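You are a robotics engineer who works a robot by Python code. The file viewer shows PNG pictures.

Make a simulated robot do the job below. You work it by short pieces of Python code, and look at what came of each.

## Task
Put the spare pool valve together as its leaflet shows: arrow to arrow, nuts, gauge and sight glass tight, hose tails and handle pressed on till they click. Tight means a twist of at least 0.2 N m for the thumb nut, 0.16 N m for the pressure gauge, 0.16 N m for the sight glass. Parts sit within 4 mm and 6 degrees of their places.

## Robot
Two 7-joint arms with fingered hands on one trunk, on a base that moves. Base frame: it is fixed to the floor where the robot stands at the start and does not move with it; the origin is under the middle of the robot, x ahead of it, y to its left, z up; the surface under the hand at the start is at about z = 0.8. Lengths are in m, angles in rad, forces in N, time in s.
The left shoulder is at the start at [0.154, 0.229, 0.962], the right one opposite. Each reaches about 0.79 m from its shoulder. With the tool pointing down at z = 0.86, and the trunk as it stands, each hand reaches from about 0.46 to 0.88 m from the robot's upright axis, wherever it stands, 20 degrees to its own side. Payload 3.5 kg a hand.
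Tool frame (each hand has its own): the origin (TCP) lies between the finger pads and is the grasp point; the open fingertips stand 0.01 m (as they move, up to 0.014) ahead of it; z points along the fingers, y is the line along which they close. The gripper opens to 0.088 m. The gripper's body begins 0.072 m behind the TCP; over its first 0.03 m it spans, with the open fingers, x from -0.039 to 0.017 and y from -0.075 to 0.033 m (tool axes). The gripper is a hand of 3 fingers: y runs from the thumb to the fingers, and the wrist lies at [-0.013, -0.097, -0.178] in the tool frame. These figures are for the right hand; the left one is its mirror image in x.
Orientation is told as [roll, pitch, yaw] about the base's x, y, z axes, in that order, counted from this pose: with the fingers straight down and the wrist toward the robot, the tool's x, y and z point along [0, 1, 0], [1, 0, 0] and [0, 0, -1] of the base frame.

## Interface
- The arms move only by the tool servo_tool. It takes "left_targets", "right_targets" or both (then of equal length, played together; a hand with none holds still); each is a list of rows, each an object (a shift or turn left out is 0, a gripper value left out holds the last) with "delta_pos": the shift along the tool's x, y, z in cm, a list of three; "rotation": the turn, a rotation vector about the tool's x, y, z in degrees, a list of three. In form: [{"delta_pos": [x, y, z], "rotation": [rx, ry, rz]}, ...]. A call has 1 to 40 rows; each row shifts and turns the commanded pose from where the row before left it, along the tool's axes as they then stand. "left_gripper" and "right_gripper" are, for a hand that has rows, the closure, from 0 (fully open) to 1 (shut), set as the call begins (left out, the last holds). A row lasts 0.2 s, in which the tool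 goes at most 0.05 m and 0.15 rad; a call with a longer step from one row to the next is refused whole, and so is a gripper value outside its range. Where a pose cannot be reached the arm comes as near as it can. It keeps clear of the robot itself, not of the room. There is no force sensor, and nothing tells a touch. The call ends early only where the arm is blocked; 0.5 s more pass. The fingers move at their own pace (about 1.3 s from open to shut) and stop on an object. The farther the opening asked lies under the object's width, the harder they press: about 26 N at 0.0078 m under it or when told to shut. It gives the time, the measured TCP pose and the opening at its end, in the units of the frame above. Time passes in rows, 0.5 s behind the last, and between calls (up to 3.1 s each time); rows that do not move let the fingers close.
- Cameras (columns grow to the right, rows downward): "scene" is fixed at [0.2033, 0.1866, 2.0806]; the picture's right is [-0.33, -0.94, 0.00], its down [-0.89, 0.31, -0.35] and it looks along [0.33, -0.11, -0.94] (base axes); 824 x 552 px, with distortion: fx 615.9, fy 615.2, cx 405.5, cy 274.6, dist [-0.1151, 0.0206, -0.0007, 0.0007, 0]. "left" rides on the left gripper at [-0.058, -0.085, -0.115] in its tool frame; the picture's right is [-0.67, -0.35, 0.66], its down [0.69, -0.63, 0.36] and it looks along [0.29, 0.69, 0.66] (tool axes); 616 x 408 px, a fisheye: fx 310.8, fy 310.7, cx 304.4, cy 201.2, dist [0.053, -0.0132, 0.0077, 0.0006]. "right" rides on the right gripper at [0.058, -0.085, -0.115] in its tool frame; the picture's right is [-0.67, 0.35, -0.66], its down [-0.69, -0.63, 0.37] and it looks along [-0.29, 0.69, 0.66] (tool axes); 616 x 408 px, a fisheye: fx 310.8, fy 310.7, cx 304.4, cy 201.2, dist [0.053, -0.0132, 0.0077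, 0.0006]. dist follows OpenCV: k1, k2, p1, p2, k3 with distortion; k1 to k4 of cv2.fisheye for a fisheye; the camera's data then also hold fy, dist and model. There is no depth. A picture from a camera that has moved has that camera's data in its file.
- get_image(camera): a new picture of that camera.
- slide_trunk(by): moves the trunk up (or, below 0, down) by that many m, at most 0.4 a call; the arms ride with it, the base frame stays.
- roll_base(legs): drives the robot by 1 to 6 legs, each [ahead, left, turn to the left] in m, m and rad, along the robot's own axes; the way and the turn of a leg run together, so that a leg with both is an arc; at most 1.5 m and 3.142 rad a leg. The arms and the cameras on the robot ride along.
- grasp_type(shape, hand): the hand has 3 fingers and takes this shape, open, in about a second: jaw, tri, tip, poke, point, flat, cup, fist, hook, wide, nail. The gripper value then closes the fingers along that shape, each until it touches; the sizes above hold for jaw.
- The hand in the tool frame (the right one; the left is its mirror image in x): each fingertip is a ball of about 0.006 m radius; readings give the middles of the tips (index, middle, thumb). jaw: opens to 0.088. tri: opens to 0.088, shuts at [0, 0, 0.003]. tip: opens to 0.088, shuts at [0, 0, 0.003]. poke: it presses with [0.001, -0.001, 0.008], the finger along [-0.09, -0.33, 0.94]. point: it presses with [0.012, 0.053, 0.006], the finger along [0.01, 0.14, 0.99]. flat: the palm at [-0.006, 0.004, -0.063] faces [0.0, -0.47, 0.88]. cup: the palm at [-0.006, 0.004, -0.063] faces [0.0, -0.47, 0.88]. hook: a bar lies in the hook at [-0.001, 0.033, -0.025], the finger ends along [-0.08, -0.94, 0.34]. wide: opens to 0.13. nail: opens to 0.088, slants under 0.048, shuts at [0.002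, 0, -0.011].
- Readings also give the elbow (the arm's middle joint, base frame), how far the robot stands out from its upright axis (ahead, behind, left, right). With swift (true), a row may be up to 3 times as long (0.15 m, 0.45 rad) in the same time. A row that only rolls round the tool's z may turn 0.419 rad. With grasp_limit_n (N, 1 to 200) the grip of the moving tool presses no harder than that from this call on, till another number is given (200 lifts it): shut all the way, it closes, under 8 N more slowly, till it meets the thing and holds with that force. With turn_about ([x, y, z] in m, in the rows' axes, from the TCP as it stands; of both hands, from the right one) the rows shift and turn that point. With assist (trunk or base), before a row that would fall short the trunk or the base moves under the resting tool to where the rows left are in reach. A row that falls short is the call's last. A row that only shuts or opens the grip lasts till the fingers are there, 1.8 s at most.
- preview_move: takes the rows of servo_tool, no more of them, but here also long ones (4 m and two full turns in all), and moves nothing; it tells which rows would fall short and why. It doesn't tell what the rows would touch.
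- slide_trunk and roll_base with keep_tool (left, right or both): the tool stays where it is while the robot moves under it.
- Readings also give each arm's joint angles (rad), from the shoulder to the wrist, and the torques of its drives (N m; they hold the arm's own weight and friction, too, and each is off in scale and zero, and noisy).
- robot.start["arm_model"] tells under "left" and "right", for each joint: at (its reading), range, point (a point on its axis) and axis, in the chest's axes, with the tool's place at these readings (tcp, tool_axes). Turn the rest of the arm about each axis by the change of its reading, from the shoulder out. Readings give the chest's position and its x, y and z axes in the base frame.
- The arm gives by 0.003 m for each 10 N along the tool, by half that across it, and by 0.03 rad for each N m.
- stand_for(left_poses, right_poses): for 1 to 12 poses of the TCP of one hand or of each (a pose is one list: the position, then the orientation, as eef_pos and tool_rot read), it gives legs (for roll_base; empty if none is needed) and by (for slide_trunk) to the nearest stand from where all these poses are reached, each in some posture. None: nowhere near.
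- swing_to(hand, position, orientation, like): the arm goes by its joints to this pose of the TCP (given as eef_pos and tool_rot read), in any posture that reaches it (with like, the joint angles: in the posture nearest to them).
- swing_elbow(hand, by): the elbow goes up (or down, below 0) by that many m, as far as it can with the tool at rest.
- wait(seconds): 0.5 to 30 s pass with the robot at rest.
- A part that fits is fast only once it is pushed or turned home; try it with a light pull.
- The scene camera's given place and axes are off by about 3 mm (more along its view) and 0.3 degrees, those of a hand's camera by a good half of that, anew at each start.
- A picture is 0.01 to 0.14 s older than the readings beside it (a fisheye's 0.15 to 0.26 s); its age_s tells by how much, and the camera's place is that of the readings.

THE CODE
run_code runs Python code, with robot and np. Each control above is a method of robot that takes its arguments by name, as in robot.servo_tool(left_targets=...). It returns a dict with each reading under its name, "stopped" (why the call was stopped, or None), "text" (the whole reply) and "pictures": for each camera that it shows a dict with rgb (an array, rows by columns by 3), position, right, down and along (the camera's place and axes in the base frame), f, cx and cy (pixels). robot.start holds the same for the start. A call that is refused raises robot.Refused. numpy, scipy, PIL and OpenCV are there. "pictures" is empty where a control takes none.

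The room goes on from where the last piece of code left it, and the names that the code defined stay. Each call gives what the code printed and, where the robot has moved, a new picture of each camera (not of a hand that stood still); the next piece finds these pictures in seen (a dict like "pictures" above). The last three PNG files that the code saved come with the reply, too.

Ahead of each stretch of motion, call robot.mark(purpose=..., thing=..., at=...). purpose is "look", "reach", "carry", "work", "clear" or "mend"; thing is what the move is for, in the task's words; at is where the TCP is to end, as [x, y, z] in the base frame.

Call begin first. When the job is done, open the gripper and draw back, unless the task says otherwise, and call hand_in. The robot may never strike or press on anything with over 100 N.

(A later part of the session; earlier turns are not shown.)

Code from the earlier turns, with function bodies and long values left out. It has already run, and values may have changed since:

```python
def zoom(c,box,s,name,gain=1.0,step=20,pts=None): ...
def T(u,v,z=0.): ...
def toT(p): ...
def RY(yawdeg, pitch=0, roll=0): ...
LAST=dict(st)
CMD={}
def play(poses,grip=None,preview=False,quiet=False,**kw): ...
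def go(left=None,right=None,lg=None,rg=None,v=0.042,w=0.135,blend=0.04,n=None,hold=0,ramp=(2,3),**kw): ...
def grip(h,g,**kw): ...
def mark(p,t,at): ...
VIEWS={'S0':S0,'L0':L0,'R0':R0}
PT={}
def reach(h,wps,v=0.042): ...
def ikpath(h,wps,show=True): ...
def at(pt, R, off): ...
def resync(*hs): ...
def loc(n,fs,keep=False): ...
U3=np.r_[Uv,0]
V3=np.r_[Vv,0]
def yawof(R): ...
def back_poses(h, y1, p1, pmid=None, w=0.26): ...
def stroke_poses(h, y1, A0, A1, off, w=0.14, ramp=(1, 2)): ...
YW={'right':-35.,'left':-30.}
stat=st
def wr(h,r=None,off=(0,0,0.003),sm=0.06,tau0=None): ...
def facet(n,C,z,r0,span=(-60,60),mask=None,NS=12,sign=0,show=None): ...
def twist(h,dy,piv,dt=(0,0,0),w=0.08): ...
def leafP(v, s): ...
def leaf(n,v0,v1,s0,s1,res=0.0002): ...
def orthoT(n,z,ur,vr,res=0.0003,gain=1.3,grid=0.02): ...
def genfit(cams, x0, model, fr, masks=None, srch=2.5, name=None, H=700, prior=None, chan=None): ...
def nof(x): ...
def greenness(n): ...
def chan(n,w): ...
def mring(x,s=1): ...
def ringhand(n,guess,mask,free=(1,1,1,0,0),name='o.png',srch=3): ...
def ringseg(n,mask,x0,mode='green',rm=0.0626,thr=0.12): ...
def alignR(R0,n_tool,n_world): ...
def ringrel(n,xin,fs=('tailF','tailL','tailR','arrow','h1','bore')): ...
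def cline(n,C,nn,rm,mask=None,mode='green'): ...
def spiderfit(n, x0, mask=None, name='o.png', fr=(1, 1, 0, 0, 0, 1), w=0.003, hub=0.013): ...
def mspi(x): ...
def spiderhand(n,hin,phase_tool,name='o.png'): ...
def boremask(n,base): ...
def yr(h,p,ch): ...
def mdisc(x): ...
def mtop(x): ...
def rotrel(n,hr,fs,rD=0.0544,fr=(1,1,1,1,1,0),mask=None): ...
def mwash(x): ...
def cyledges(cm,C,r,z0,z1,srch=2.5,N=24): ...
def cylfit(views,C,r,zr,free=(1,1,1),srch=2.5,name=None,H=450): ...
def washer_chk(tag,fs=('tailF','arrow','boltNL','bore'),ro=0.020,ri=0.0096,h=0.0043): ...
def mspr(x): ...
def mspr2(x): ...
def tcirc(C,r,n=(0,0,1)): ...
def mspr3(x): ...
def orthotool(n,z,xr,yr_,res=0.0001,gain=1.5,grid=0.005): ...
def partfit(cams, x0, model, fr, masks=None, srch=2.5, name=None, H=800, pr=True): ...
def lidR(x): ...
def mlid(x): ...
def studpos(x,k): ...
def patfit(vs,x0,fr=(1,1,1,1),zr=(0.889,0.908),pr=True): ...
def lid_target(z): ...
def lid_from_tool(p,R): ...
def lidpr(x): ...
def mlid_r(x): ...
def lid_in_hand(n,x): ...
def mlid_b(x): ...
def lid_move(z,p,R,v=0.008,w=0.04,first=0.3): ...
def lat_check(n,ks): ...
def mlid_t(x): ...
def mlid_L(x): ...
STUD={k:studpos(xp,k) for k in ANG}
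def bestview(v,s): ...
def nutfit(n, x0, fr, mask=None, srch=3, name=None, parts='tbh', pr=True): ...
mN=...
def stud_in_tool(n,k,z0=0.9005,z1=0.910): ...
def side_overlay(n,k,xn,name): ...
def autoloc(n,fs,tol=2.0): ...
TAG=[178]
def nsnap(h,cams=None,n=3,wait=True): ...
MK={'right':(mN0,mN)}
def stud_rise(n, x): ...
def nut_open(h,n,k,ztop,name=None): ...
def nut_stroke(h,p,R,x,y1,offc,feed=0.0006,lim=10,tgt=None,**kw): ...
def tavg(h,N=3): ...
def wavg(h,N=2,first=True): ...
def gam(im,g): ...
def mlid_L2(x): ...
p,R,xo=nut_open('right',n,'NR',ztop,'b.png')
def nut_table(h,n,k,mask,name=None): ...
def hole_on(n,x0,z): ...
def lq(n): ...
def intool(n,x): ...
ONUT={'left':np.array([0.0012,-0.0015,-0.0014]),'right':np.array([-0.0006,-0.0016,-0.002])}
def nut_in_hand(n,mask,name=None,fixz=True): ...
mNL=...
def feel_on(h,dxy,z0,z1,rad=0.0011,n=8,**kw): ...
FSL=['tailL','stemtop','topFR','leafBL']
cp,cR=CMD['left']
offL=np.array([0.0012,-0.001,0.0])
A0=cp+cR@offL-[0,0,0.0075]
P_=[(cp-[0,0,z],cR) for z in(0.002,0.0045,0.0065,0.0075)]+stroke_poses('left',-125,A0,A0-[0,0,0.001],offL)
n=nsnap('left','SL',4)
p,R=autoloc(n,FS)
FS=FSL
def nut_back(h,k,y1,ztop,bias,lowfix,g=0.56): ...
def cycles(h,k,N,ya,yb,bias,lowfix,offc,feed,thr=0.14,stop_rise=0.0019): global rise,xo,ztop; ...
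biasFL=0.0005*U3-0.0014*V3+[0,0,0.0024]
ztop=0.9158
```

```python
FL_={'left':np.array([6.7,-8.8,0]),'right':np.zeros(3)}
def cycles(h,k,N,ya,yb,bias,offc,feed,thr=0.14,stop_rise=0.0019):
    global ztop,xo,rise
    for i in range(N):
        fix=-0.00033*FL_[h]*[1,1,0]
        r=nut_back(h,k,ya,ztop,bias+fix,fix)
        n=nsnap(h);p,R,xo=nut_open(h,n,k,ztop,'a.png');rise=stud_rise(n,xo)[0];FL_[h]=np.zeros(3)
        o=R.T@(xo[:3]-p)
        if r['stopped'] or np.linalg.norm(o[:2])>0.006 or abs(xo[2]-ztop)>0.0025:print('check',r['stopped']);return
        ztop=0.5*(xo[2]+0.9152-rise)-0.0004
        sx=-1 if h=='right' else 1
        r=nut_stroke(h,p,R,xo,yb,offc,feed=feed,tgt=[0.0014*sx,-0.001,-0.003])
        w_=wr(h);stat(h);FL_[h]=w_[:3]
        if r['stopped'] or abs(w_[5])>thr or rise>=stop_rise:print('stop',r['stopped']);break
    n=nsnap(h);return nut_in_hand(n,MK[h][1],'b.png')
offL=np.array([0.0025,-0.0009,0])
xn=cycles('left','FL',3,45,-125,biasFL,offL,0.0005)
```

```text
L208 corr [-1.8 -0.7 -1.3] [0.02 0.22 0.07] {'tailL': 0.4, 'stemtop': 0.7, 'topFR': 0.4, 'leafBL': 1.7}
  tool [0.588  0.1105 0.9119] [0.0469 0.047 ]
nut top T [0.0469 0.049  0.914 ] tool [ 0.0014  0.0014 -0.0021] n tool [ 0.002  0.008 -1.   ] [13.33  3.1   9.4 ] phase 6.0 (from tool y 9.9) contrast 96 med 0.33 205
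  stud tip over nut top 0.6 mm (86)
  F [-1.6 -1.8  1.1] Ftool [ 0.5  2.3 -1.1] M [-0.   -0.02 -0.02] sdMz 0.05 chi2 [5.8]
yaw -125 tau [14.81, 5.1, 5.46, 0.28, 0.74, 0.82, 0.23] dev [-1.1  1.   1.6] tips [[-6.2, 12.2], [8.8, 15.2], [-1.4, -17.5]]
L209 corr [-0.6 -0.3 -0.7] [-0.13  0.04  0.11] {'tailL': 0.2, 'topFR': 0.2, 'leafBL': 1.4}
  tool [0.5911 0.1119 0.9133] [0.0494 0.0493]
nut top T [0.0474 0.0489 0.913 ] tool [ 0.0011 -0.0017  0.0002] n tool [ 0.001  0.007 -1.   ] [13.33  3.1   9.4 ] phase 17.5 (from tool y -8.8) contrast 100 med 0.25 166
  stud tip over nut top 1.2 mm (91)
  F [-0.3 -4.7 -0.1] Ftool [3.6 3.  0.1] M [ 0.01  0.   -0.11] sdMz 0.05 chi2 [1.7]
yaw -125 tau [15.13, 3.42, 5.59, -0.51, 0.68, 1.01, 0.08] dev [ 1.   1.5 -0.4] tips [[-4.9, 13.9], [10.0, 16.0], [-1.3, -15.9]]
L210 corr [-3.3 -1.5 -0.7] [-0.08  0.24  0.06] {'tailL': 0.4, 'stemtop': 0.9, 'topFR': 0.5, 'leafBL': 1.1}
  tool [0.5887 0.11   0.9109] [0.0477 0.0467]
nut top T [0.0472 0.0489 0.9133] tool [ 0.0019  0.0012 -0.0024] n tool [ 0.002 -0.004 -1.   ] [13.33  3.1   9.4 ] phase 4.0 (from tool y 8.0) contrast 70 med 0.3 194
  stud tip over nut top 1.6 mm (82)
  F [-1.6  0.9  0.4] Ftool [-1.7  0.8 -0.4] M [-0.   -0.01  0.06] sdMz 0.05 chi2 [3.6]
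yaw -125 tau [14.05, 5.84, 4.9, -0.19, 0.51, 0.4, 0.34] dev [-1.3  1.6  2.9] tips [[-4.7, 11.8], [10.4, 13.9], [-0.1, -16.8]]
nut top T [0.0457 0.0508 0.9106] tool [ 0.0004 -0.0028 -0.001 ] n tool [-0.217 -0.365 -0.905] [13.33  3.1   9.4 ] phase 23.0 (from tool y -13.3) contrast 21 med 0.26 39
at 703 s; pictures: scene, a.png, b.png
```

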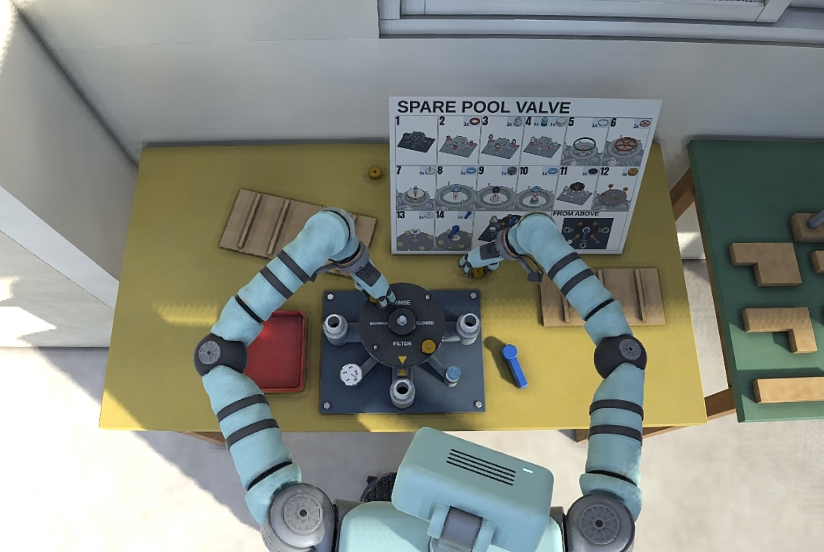

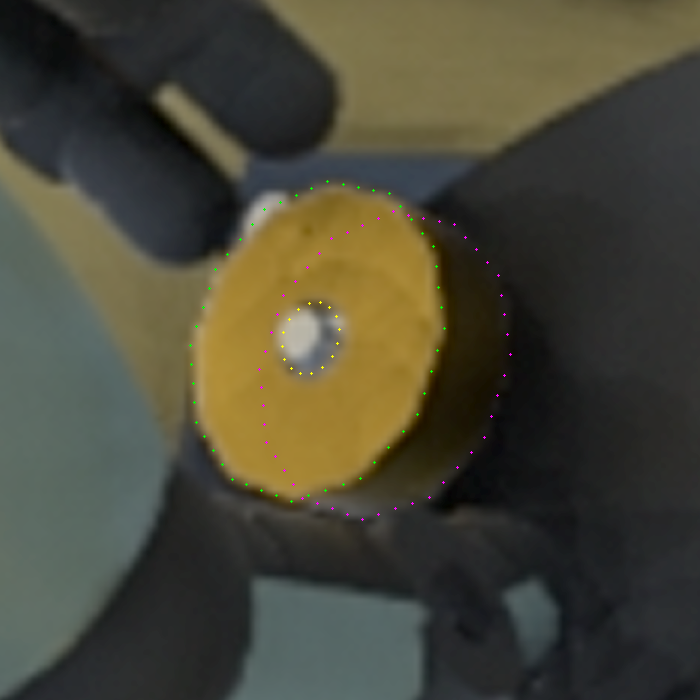

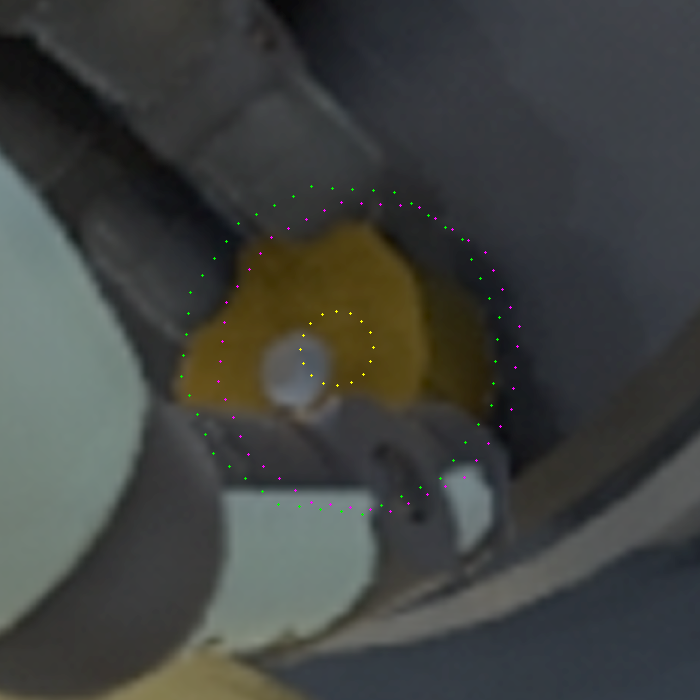

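```python
xn=cycles('left','FL',1,45,-125,biasFL,offL,0.0015)
w_=wavg('left',1)
zoom(VIEWS['L%d'%TAG[0]],(220,40,460,330),3,'c.png',1.5)
```

```text
L212 corr [-2.  -0.1 -0.8] [-0.05  0.06  0.12] {'tailL': 0.2, 'topFR': 0.1, 'leafBL': 1.1}
  tool [0.591  0.1111 0.9098] [0.0495 0.0485]
nut top T [0.0473 0.0489 0.9123] tool [ 0.0018 -0.0013 -0.0025] n tool [ 0.002  0.002 -1.   ] [13.33  3.1   9.4 ] phase 18.0 (from tool y -8.0) contrast 67 med 0.32 177
  stud tip over nut top 2.0 mm (80)
  F [ 2.9 -4.2 -1.3] Ftool [5.1 0.2 1.4] M [ 0.01  0.   -0.22] sdMz 0.05 chi2 [2.5]
yaw -125 tau [14.88, 4.23, 5.23, -1.32, 0.01, 0.64, -0.09] dev [-0.1  1.7  0.2] tips [[-5.3, 11.9], [9.3, 13.8], [-3.4, -15.8]]
stop None
nut top T [0.0458 0.0494 0.9069] tool [ 0.0015 -0.0012 -0.001 ] n tool [-0.091  0.009 -0.996] [13.33  3.1   9.4 ] phase 27.5 (from tool y -8.7) contrast 22 med 0.27 38
  F [ 2.2 -4.6 -2.3] Ftool [5.  0.9 2.3] M [-0.   -0.   -0.12] sdMz 0.05 chi2 [0.3]
at 714 s; pictures: scene, a.png, b.png, c.png
```

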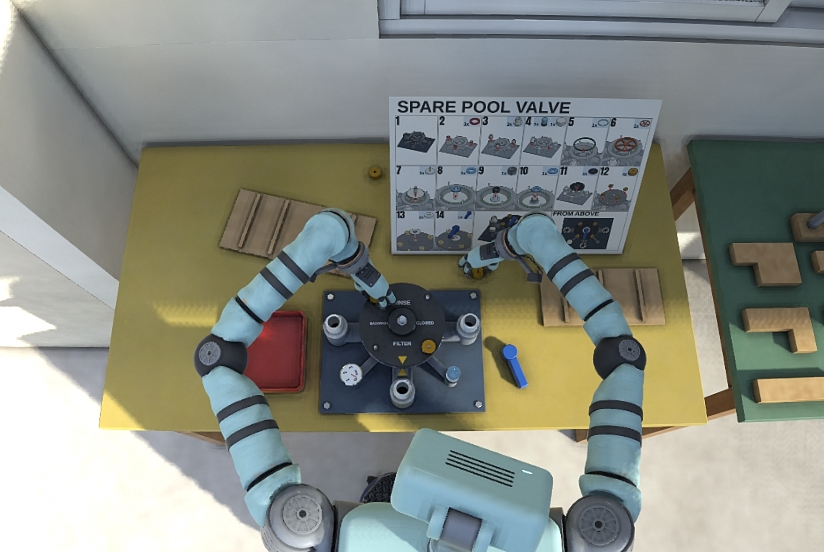

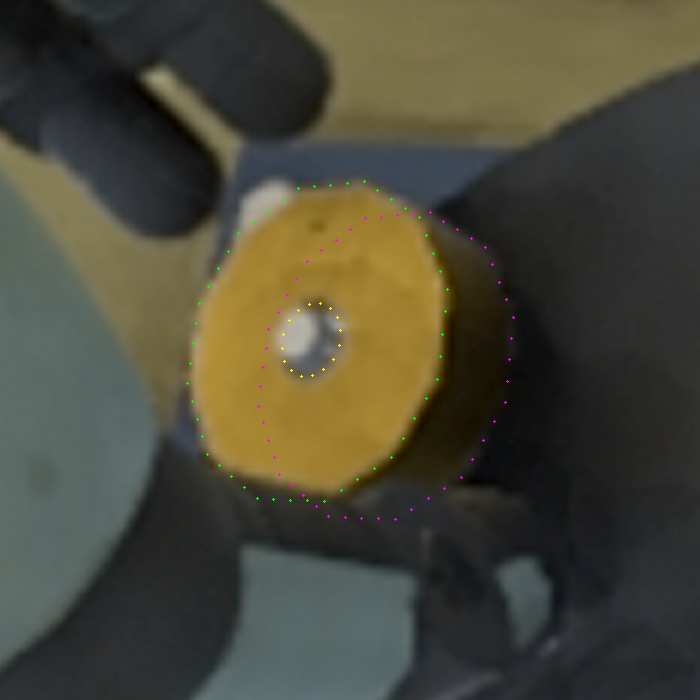

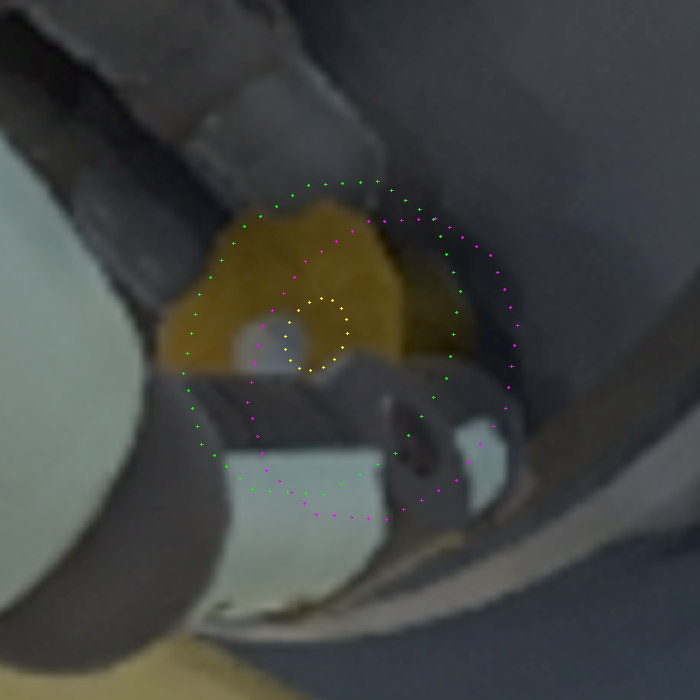

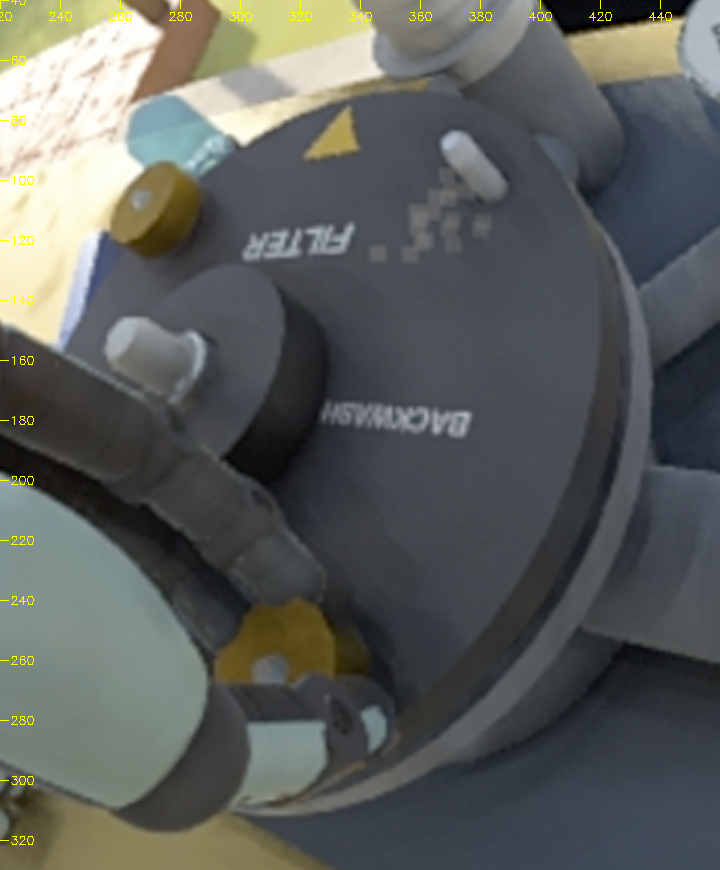

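```python
mark('clear','thumb nut',CMD['left'][0])
r=grip('left',0.53,quiet=True)
resync('left','right');cpL=CMD['left'][0];cp,cR=CMD['right']
wL=[(cpL+[0,0,0.045],None),(T(0.06,0.25,0.975),RY(-80))]
ph=at(STUD['NL']+[0,0,0.938],RY(135),ONUT['right'])+0.0007*U3-0.0015*V3
wR=[(cp+[0,0,0.14],None),(T(0.03,-0.06,0.975),RY(112)),(ph+[0,0,0.025]+0.015*U3-0.02*V3,RY(135)),(ph,RY(135))]
pN=STUD['NL']+[0,0,0.912]
for ya,yb in((135,-35),(150,-25),(155,-20)):
    print(ya,yb,end=' ');reach('right',wR[:-1]+[(ph,RY(ya)),(pN,RY(ya)),(pN,RY(60)),(pN,RY(yb)),(pN,RY(60)),(pN,RY(ya)),(pN,RY(60)),(pN,RY(yb))])
ikpath('right',wR+[(pN,RY(150)),(pN,RY(60)),(pN,RY(-25)),(pN,RY(60)),(pN,RY(150))])
```

```text
tips [[-0.0058, 0.0264, 0.0036], [0.0095, 0.0258, 0.003], [-0.0011, -0.0288, 0.0017]]
135 -35 right hand would fall short: row 20 (row 20: the arm would meet the robot's body; short by 0.0 m and 0.087 rad; another posture of the arm reaches the last pose; with assist the robot looks for a place from which the rows are in reach)
150 -25 every row is in reach
155 -20 every row is in reach
[ 0.135 -0.17   0.953] e 0.0001 [ 1.75  0.7  -1.14  0.92  2.58 -1.64 -0.58] elb [-0.11 -0.39  1.09]
[ 0.03  -0.06   0.975] e 0.0002 [ 1.8   0.62 -1.14  1.26  2.62 -1.64 -0.5 ] elb [-0.1  -0.36  1.11]
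[-0.042  0.028  0.961] e 0.0001 [ 1.85  0.36 -1.14  1.21  2.7  -1.75 -0.62] elb [-0.1  -0.28  1.1 ]
[-0.057  0.048  0.936] e 0.0001 [ 1.82  0.31 -1.16  1.23  2.62 -1.67 -0.63] elb [-0.1  -0.27  1.08]
[-0.057  0.049  0.912] e 0.0001 [ 1.81  0.2  -1.17  1.06  2.73 -1.9  -0.82] elb [-0.1  -0.24  1.07]
[-0.057  0.049  0.912] e 0.0000 [ 2.05  0.55 -1.55  1.84  1.56 -0.92  1.07] elb [-0.11 -0.32  1.16]
[-0.057  0.049  0.912] e 0.0001 [ 2.49  0.13 -1.82  1.57  2.14 -1.58  2.73] elb [-0.17 -0.17  1.24]
[-0.057  0.049  0.912] e 0.0000 [ 2.04  0.55 -1.53  1.84  1.56 -0.94  1.07] elb [-0.11 -0.32  1.16]
[-0.057  0.049  0.912] e 0.0001 [ 1.83  0.21 -1.2   1.06  2.75 -1.87 -0.84] elb [-0.1  -0.24  1.08]
at 715 s; pictures: scene, left
```

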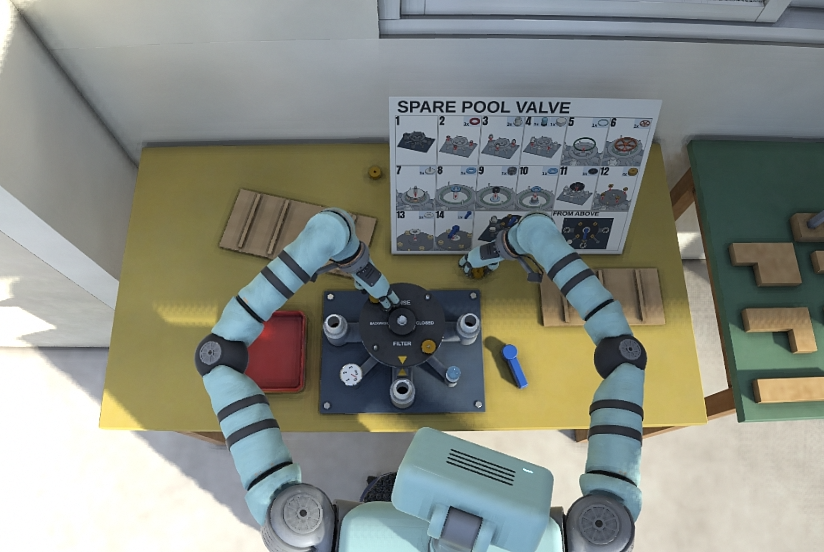

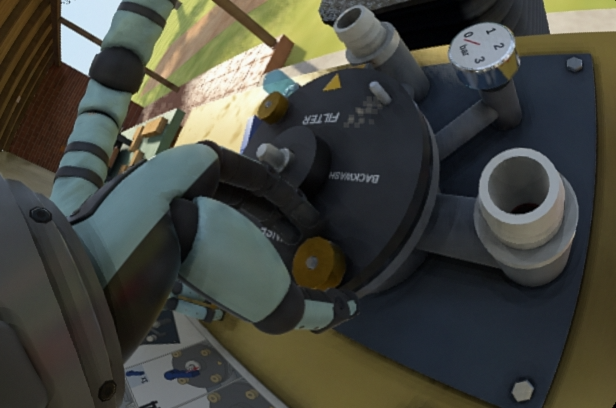

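```python
ph=at(STUD['NL']+[0,0,0.938],RY(152),ONUT['right'])+0.0007*U3-0.0015*V3
wR=[(cp+[0,0,0.14],None),(T(0.03,-0.06,0.975),RY(118)),(ph+[0,0,0.025]+0.015*U3-0.02*V3,RY(150)),(ph,RY(152))]
mark('carry','thumb nut',ph)
r=go(left=wL,right=wR,blend=0.03);YW['right']=152;YW['left']=-80
n=nsnap('right','SLR',4)
zoom(VIEWS[n],(200,200,340,340),6,'a.png',1.3)
zoom(VIEWS['L'+n[1:]],(270,0,440,130),6,'c.png',1.5)
```

```text
t 719.5 stopped None
left p [0.665  0.2978 0.9764] T [0.0598 0.2491] rpyT [ -0.1   0.2 -80. ] dev mm [-0.5 -0.8  1.4] deg [0.19 0.09 0.04] w 0.0409
   q [ 1.391  1.506 -0.92   1.463  2.731 -1.667 -0.534] elb [0.4489, 0.5459, 1.1139] tau [10.01, 7.61, 5.51, -1.88, 0.33, 0.39, 0.19]
right p [0.4891 0.1437 0.9372] T [-0.0574  0.0468] rpyT [  0.1  -0.3 151.8] dev mm [-0.2 -1.2  1.2] deg [ 0.21  0.28 -0.2 ] w 0.0172
   q [ 1.81   0.188 -1.04   1.068  2.745 -2.042 -0.696] elb [0.3519, -0.1113, 1.0713] tau [16.76, 3.86, 8.1, 0.66, 0.36, 0.18, -0.09]
at 720 s; pictures: scene, right, left, a.png, c.png
```

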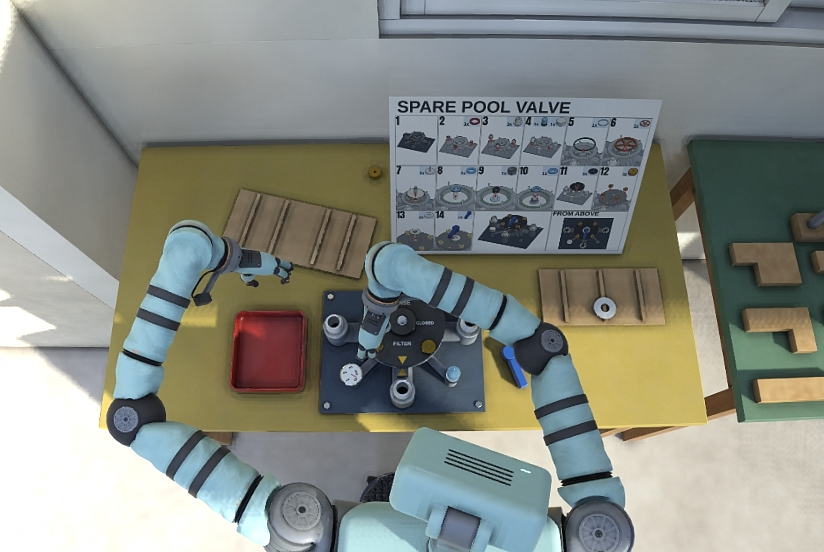

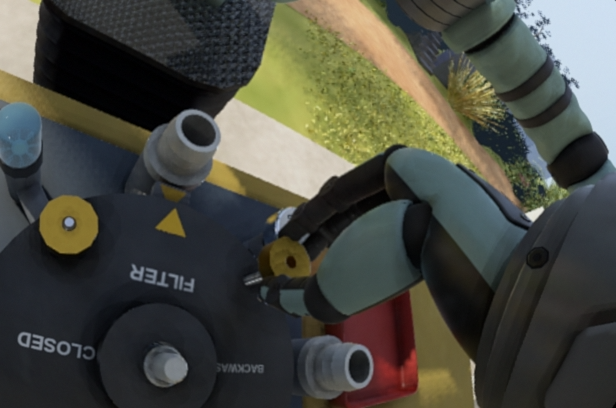

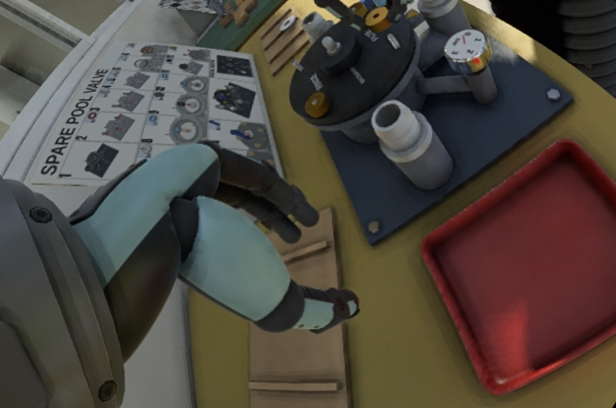

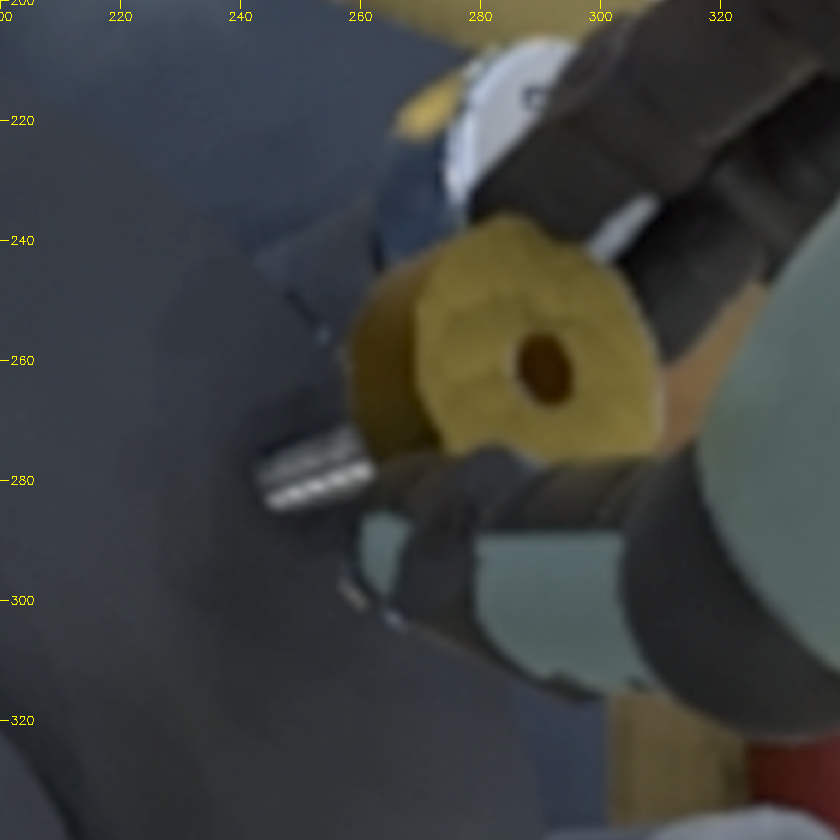

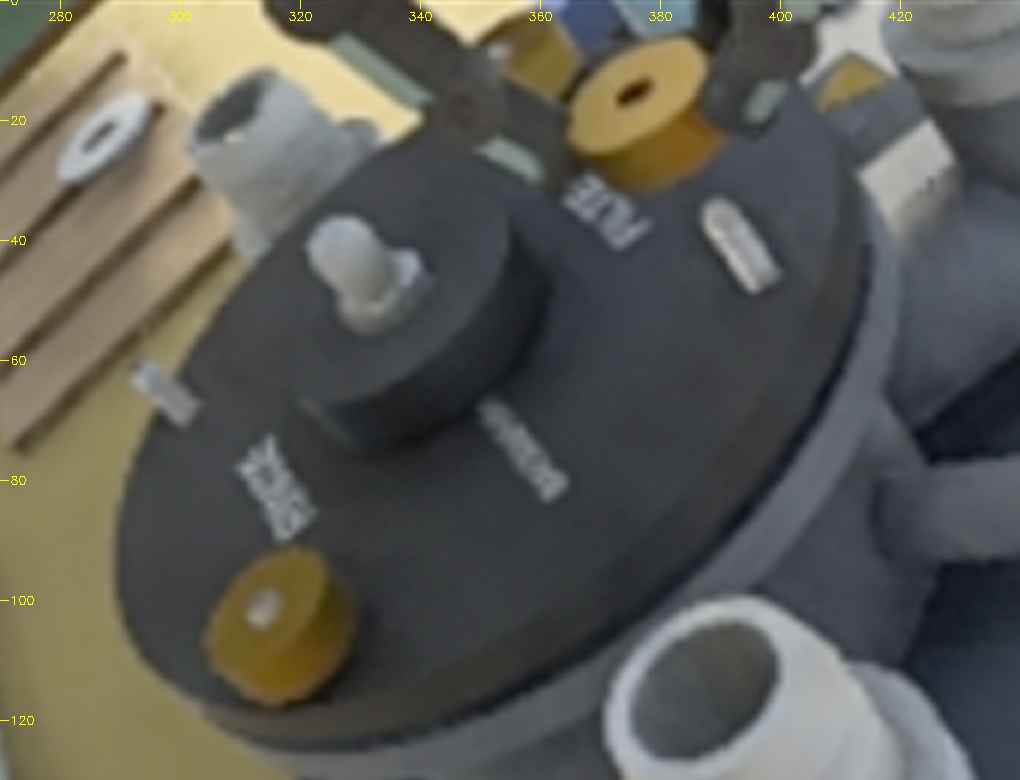

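```python
FSR=['tailF','tailL','stemtop','topNR']
p,R=autoloc(n,FSR)
print(np.array(LAST['right_fingertips']).round(4).tolist())
xn=nut_in_hand(n,mN,'a.png');x=nut_in_hand(n,mN,None,False)
S2=stud_in_tool(n,'NL',0.9005,0.909)
nl='L'+n[1:];loc(nl,['tailL','boltNL','boltFL','stemtop'])
x2=nutfit(nl,xn,[1,1,0,1,1,0,0,0,0],None,3,'b.png',parts='th');print(toT(xn[:3]),nof(xn),nof(x2))
```

```text
R214 corr [ 0.9 -1.   1.7] [-0.07 -0.02 -0.01] {'tailF': 0.2, 'tailL': 0.2, 'stemtop': 2.2, 'topNR': 0.4}
  tool [0.4877 0.1466 0.9374] [-0.0597  0.049 ]
[[0.0054, 0.0136, 0.0035], [-0.0087, 0.0139, 0.0022], [-0.0001, -0.0185, 0.0029]]
nut top T [-0.0581  0.0483  0.9394] tool [-0.0001 -0.0017 -0.002 ] n tool [-0.002  0.025 -1.   ] [13.33  3.1   9.4 ] phase 16.0 (from tool y 3.0) contrast 77 med 0.22 158
nut top T [-0.0585  0.0488  0.9386] tool [-0.0004 -0.0012 -0.0013] n tool [-0.001  0.015 -1.   ] [13.33  3.1   9.4 ] phase 16.0 (from tool y 3.0) contrast 88 med 0.23 158
stud edges [ 3.06 -1.95] stud top in tool (map) [-0.0017 -0.0027  0.0213] seen [-0.0012 -0.0024  0.0213]
L214 corr [ 1.1 -1.  -0.8] [0.11 0.02 0.1 ] {'tailL': 0.3, 'boltNL': 0.7, 'boltFL': 0.7, 'stemtop': 0.9}
  tool [0.6657 0.2975 0.9731] [0.0605 0.249 ]
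nut top T [-0.0572  0.047   0.9394] tool [-0.1503  0.1791  0.0336] n tool [-0.035 -0.007 -0.999] [13.33  3.1   9.4 ] phase 16.0 (from tool y -5.1) contrast 0 med 0.27 192
[-0.0581  0.0483  0.9394] [-0.0119  0.0171  0.9998] [-0.0334  0.0116  0.9994]
at 720 s; pictures: a.png, b.png
```

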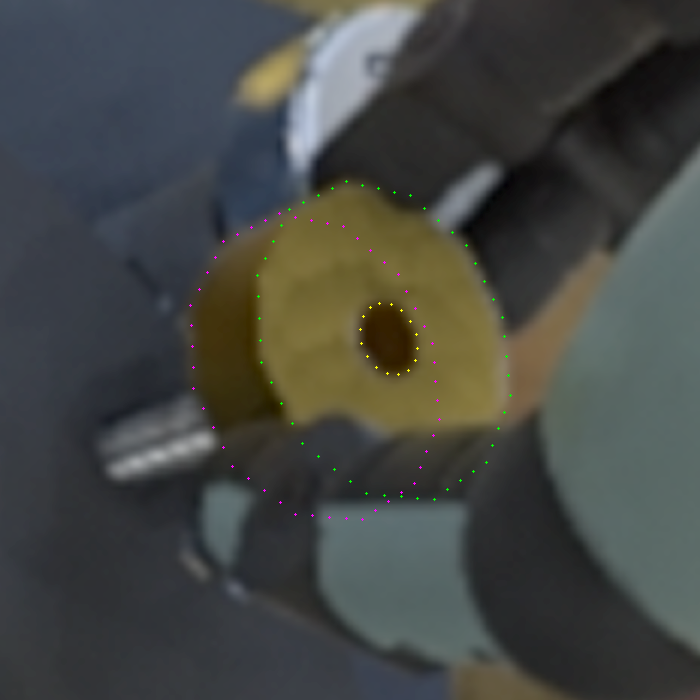

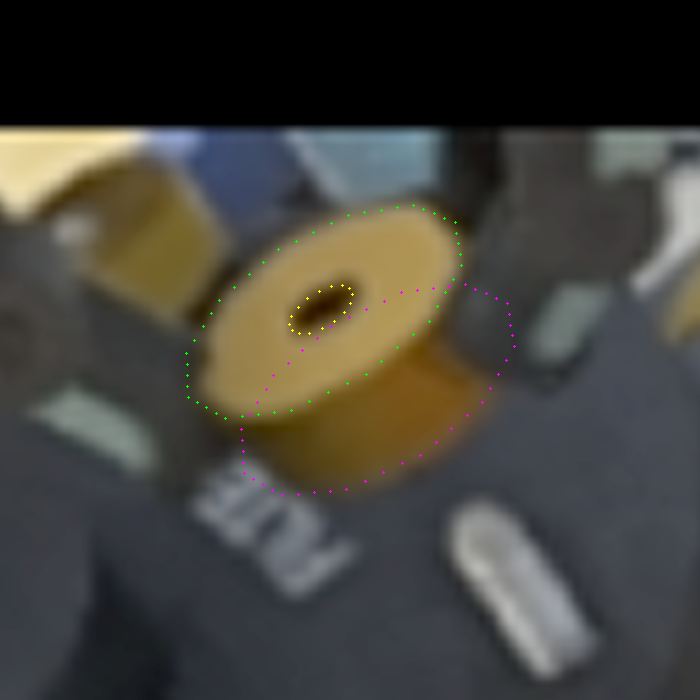

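```python
ONUT['right']=np.array([-0.0002,-0.0016,-0.0018])
w0=wr('right')
r=feel_on('right',(-0.0012,-0.0005),0.009,0.015)
n=nsnap('right','SLR',4);wr('right')
FSR=['tailF','tailL','topNR','stemtop']
p,R=autoloc(n,FSR)
xn=nut_in_hand(n,mN,'a.png');print('stud in tool',R.T@(PT['topNL']-p))
zoom(VIEWS['L'+n[1:]],(340,0,430,70),8,'c.png',1.5)
```

```text
F [ 0.  -0.1  0.4] Ftool [ 0.  -0.1 -0.4] M [0.01 0.   0.02] sdMz 0.05 chi2 [0.5]
t 722.4 stopped None
right p [0.4891 0.1454 0.9231] T [-0.058   0.0484] rpyT [  0.1  -0.3 151.8] dev mm [-1.1  0.5  0.6] deg [ 0.02 -0.01  0.04] w 0.0172
   q [ 1.782  0.175 -1.044  1.059  2.709 -2.03  -0.719] elb [0.3499, -0.1097, 1.0608] tau [16.08, 4.61, 8.0, 0.57, 0.32, 0.23, -0.05]
  F [-0.3  0.   0.4] Ftool [ 0.2  0.2 -0.4] M [-0.01 -0.   -0.01] sdMz 0.05 chi2 [0.6]
R215 corr [ 0.9 -1.2  2.3] [-0.08 -0.05  0.03] {'tailF': 0.2, 'tailL': 0.3, 'topNR': 0.4, 'stemtop': 2.4}
  tool [0.489  0.1471 0.9222] [-0.0586  0.0499]
nut top T [-0.0573  0.0494  0.924 ] tool [-0.0001 -0.0013 -0.0018] n tool [ 0.005  0.003 -1.   ] [13.33  3.1   9.4 ] phase 15.5 (from tool y 2.5) contrast 104 med 0.2 161
stud in tool [-0.0003 -0.0021  0.007 ]
at 723 s; pictures: scene, right, a.png, c.png
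```

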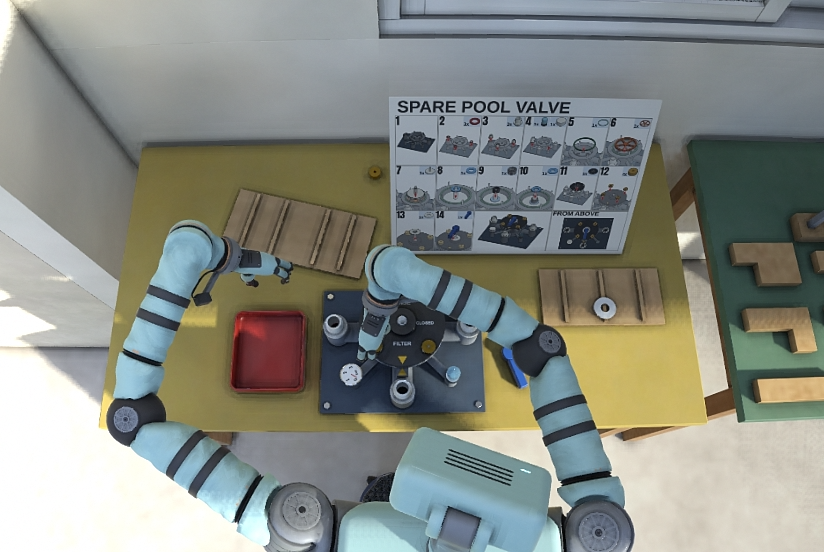

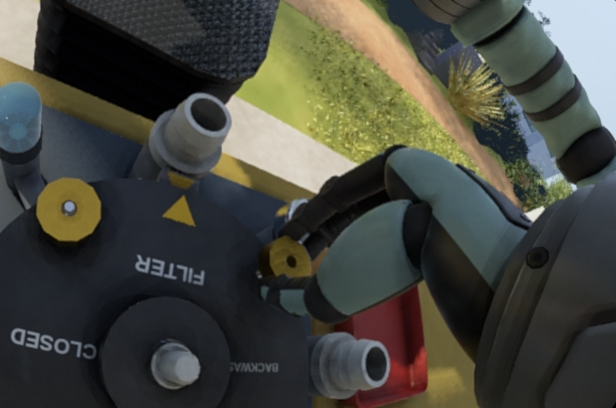

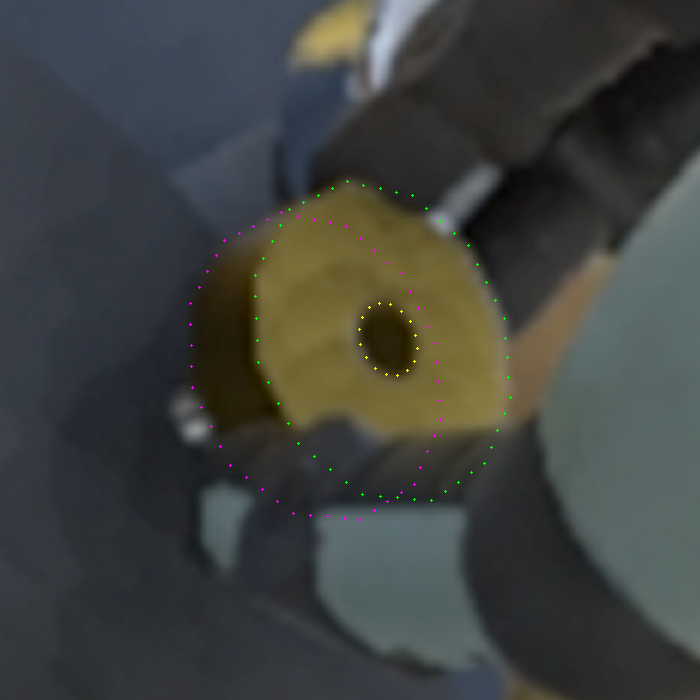

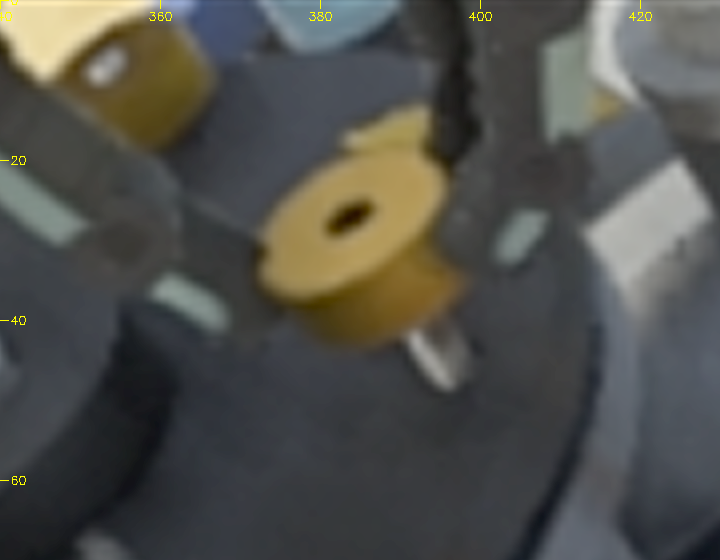

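```python
resync('right');cp,cR=CMD['right'];YW['right']=yawof(cR)
oc=np.array([-0.0021,-0.0003,0.0])
A0=cp+cR@oc-[0,0,0.0075]
P_=[(cp-[0,0,z],cR) for z in(0.002,0.0045,0.0065,0.0075)]+stroke_poses('right',-22,A0,A0-[0,0,0.001],oc)
mark('work','thumb nut',P_[-1][0])
r=play({'right':P_},quiet=True);stat('right');w_=wr('right');FL_['right']=w_[:3]
if not r['stopped']:
    FS=['tailF','tailL','topNR'];ztop=0.9158;offR=np.array([-0.0034,0.0002,0]);biasNL=0.001*U3-0.0018*V3+[0,0,0.0005]
    xn=cycles('right','NL',2,152,-22,biasNL,offR,0.001)
```

```text
yaw -22 tau [13.69, 6.4, 8.47, -2.22, -0.63, -0.03, 0.06] dev [ 2.  -1.4 -0. ] tips [[5.4, 13.7], [-8.7, 13.9], [-0.1, -18.5]]
  F [0.6 2.7 1.1] Ftool [ 2.5 -1.3 -1.1] M [-0.02 -0.02 -0.01] sdMz 0.06 chi2 [3.1]
R216 corr [ 0.7 -0.2  1.1] [-0.07  0.03  0.07] {'tailF': 0.3, 'tailL': 0.0, 'topNR': 0.2}
  tool [0.4882 0.1447 0.9134] [-0.0586  0.0474]
nut top T [-0.0565  0.0493  0.9153] tool [-0.0026 -0.0009 -0.0018] n tool [ 0.001 -0.002 -1.   ] [13.33  3.1   9.4 ] phase 1.5 (from tool y -11.6) contrast 90 med 0.2 155
  stud tip over nut top -0.8 mm (101)
  F [-1.9  3.5  2.9] Ftool [ 1.5 -3.7 -3. ] M [-0.01 -0.02 -0.11] sdMz 0.06 chi2 [1.4]
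yaw -22 tau [13.64, 6.02, 9.76, -1.56, -0.3, 0.11, 0.1] dev [-0.   0.4 -0.4] tips [[5.0, 13.1], [-8.5, 16.5], [0.6, -15.5]]
R217 corr [ 0.7 -1.3  0.9] [-0.03  0.02  0.05] {'tailF': 0.2, 'tailL': 0.0, 'topNR': 0.1}
  tool [0.4909 0.1459 0.9135] [-0.0564  0.0494]
nut top T [-0.0566  0.0492  0.9148] tool [ 0.0003  0.0001 -0.0012] n tool [ 0.007 -0.002 -1.   ] [13.33  3.1   9.4 ] phase 18.5 (from tool y 5.3) contrast 101 med 0.21 188
  stud tip over nut top -0.2 mm (99)
  F [-2.1  0.5 -0.6] Ftool [-1.  -1.9  0.6] M [ 0.01 -0.    0.01] sdMz 0.06 chi2 [2.3]
yaw -22 tau [11.89, 6.62, 8.12, -1.04, 0.02, -0.02, -0.09] dev [-0.9  0.   1.9] tips [[6.0, 13.5], [-9.0, 15.4], [0.4, -15.8]]
nut top T [-0.0586  0.0532  0.9137] tool [-0.0008 -0.0049 -0.0018] n tool [ 0.079 -0.224 -0.971] [13.33  3.1   9.4 ] phase 11.5 (from tool y -7.7) contrast 26 med 0.35 68
at 748 s; pictures: scene, right, a.png, b.png
```

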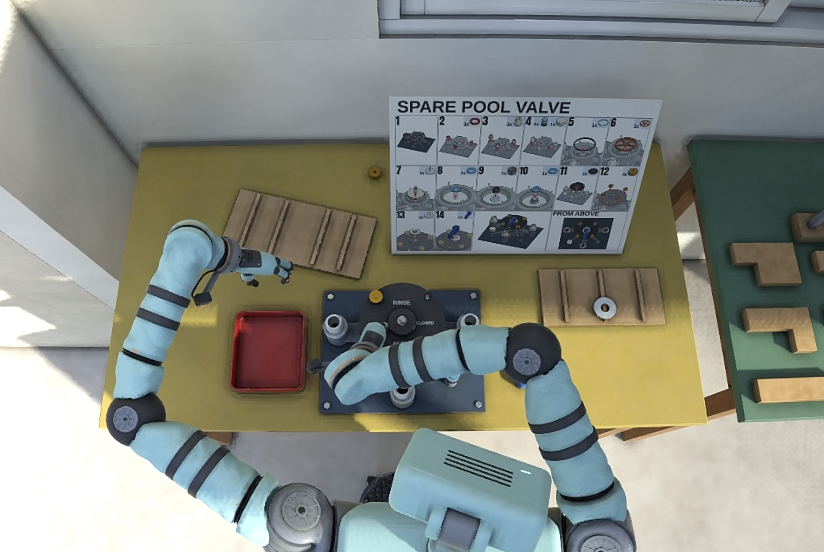

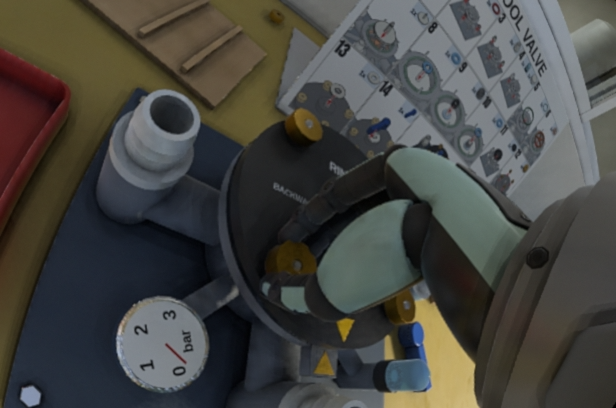

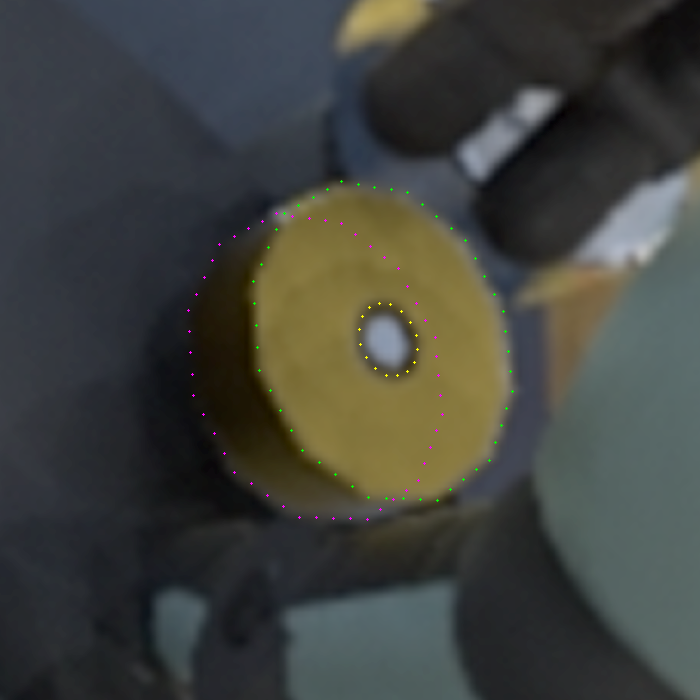

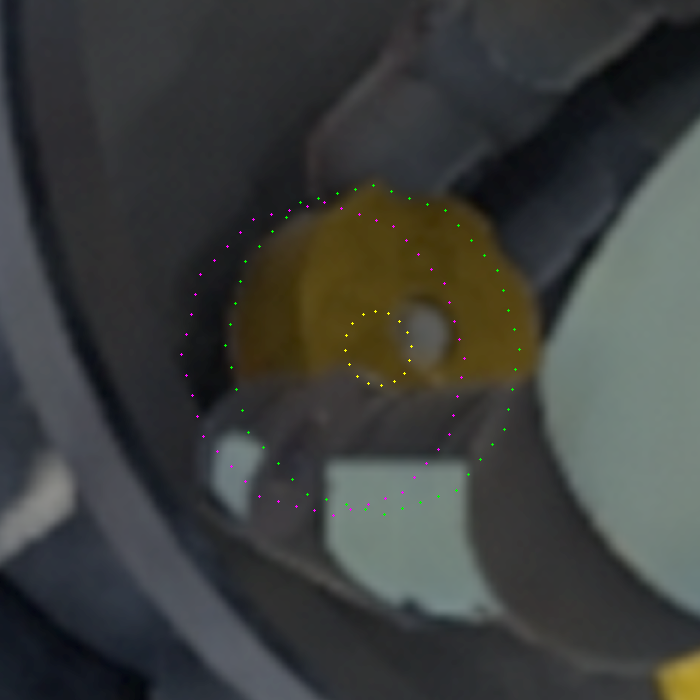

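```python
ONUT['right']=np.array([-0.002,-0.0015,-0.003]);ONUT['left']=np.array([0.002,-0.002,-0.003])
offR=np.array([-0.0034,-0.0002,0])
xn=cycles('right','NL',6,152,-22,biasNL-[0,0,0.001],offR,0.001,thr=0.16)
w_=wavg('right',1)
```

```text
R219 corr [ 0.6 -1.   1.1] [-0.03  0.02  0.05] {'tailF': 0.3, 'tailL': 0.1, 'topNR': 0.1}
  tool [0.4891 0.1456 0.911 ] [-0.058   0.0486]
nut top T [-0.0565  0.0492  0.9143] tool [-0.0013 -0.001  -0.0033] n tool [ 0.005 -0.005 -1.   ] [13.33  3.1   9.4 ] phase 29.5 (from tool y -13.5) contrast 102 med 0.22 167
  stud tip over nut top 0.0 mm (97)
  F [0.8 0.1 3.1] Ftool [ 0.6  0.5 -3.1] M [-0.02 -0.02  0.  ] sdMz 0.06 chi2 [2.9]
yaw -22 tau [14.2, 7.57, 8.14, -2.51, -0.82, -0.59, 0.02] dev [ 1.  -0.7  0.4] tips [[4.2, 13.9], [-8.4, 15.8], [0.5, -15.8]]
R220 corr [ 0.6 -0.4  1.2] [-0.03  0.02 -0.  ] {'tailF': 0.3, 'tailL': 0.1, 'topNR': 0.1}
  tool [0.4892 0.1476 0.9109] [-0.0586  0.0504]
nut top T [-0.0566  0.0493  0.9138] tool [ 0.0001 -0.0023 -0.0029] n tool [ 0.004  0.004 -1.   ] [13.33  3.1   9.4 ] phase 2.5 (from tool y -10.5) contrast 113 med 0.22 171
  stud tip over nut top 0.4 mm (105)
  F [-0.2 -0.7  3.5] Ftool [-0.7  0.3 -3.5] M [ 0.   -0.02 -0.02] sdMz 0.06 chi2 [3.]
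yaw -22 tau [13.87, 8.27, 8.27, -1.93, -0.69, -0.62, 0.01] dev [ 1.6 -1.1  2.4] tips [[5.1, 13.2], [-8.0, 15.8], [-1.0, -17.2]]
R221 corr [ 0.5 -1.2  1.3] [-0.13  0.04  0.08] {'tailF': 0.4, 'tailL': 0.0, 'topNR': 0.2}
  tool [0.4886 0.1471 0.9118] [-0.059   0.0498]
nut top T [-0.0565  0.0493  0.9136] tool [-0.0007 -0.0024 -0.0018] n tool [ 0.005 -0.001 -1.   ] [13.33  3.1   9.4 ] phase 14.0 (from tool y 0.7) contrast 113 med 0.19 162
  stud tip over nut top 1.0 mm (84)
  F [-0.3 -3.8  3.2] Ftool [-3.1  2.2 -3.2] M [-0.01 -0.04 -0.04] sdMz 0.06 chi2 [8.7]
yaw -22 tau [14.09, 8.74, 6.76, -1.9, -0.67, -1.09, -0.02] dev [ 0.  -0.8  1.2] tips [[5.4, 13.7], [-9.7, 15.1], [2.2, -15.2]]
R222 corr [ 0.6 -0.7  2.4] [-0.04  0.01  0.07] {'tailF': 0.3, 'tailL': 0.1, 'topNR': 0.1}
  tool [0.4897 0.1476 0.9091] [-0.0581  0.0506]
nut top T [-0.0566  0.0492  0.9131] tool [ 0.0005 -0.002  -0.004 ] n tool [-0.    -0.006 -1.   ] [13.33  3.1   9.4 ] phase 21.5 (from tool y 8.4) contrast 119 med 0.21 167
  stud tip over nut top 1.2 mm (80)
  F [-2.4  0.7  1.2] Ftool [-1.1 -2.3 -1.2] M [-0.02 -0.02 -0.05] sdMz 0.06 chi2 [3.]
yaw -22 tau [13.36, 6.12, 8.2, -1.25, -0.06, -0.16, -0.03] dev [-0.7 -1.4 -1. ] tips [[6.0, 11.6], [-9.4, 15.6], [1.2, -16.8]]
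R223 corr [ 0.9 -0.  -0.4] [ 0.24 -0.01 -0.1 ] {'tailF': 2.4, 'tailL': 2.5, 'topNR': 5.2}
  tool [0.4913 0.1457 0.9117] [-0.056   0.0493]
nut top T [-0.0553  0.0499  0.9115] tool [-0.0009 -0.0004  0.0003] n tool [-0.002  0.004 -1.   ] [13.33  3.1   9.4 ] phase 8.0 (from tool y -5.5) contrast 71 med 0.39 165
  stud tip over nut top 1.8 mm (99)
  F [-2.9  0.7 -2.3] Ftool [-1.4 -2.7  2.3] M [-0.02 -0.02  0.04] sdMz 0.06 chi2 [3.1]
yaw -22 tau [11.6, 4.91, 7.83, -0.51, 0.28, 0.07, -0.14] dev [ 2.4 -2.1  2.6] tips [[5.1, 7.1], [-10.3, 8.9], [1.0, -14.1]]
R224 corr [ 1.  -1.   2.1] [-0.1   0.03  0.12] {'tailF': 0.3, 'tailL': 0.1, 'topNR': 0.2}
  tool [0.4886 0.147  0.9069] [-0.059   0.0497]
nut top T [-0.0566  0.0492  0.9123] tool [-0.0007 -0.0023 -0.0054] n tool [ 0.005  0.003 -1.   ] [13.33  3.1   9.4 ] phase 1.5 (from tool y -11.7) contrast 81 med 0.2 146
  stud tip over nut top 2.2 mm (76)
  F [ -8.6 -19.1  -2.5] Ftool [-20.2   5.7   2.4] M [-0.02 -0.01 -0.17] sdMz 0.06 chi2 [16.6]
yaw -22 tau [10.67, 9.65, 0.67, 0.03, 1.53, -2.44, -0.5] dev [4.8 5.6 1.2] tips [[5.2, 2.5], [-9.5, 16.1], [3.1, -9.6]]
stop None
nut top T [-0.052   0.0573  0.913 ] tool [ 0.0001 -0.0006 -0.003 ] n tool [ 0.083  0.046 -0.996] [13.33  3.1   9.4 ] phase 10.5 (from tool y -9.1) contrast 25 med 0.27 59
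  F [ -7.5 -18.4  -3.1] Ftool [-18.9   6.2   2.9] M [-0.   -0.   -0.14] sdMz 0.05 chi2 [9.1]
at 806 s; pictures: scene, right, a.png, b.png
```

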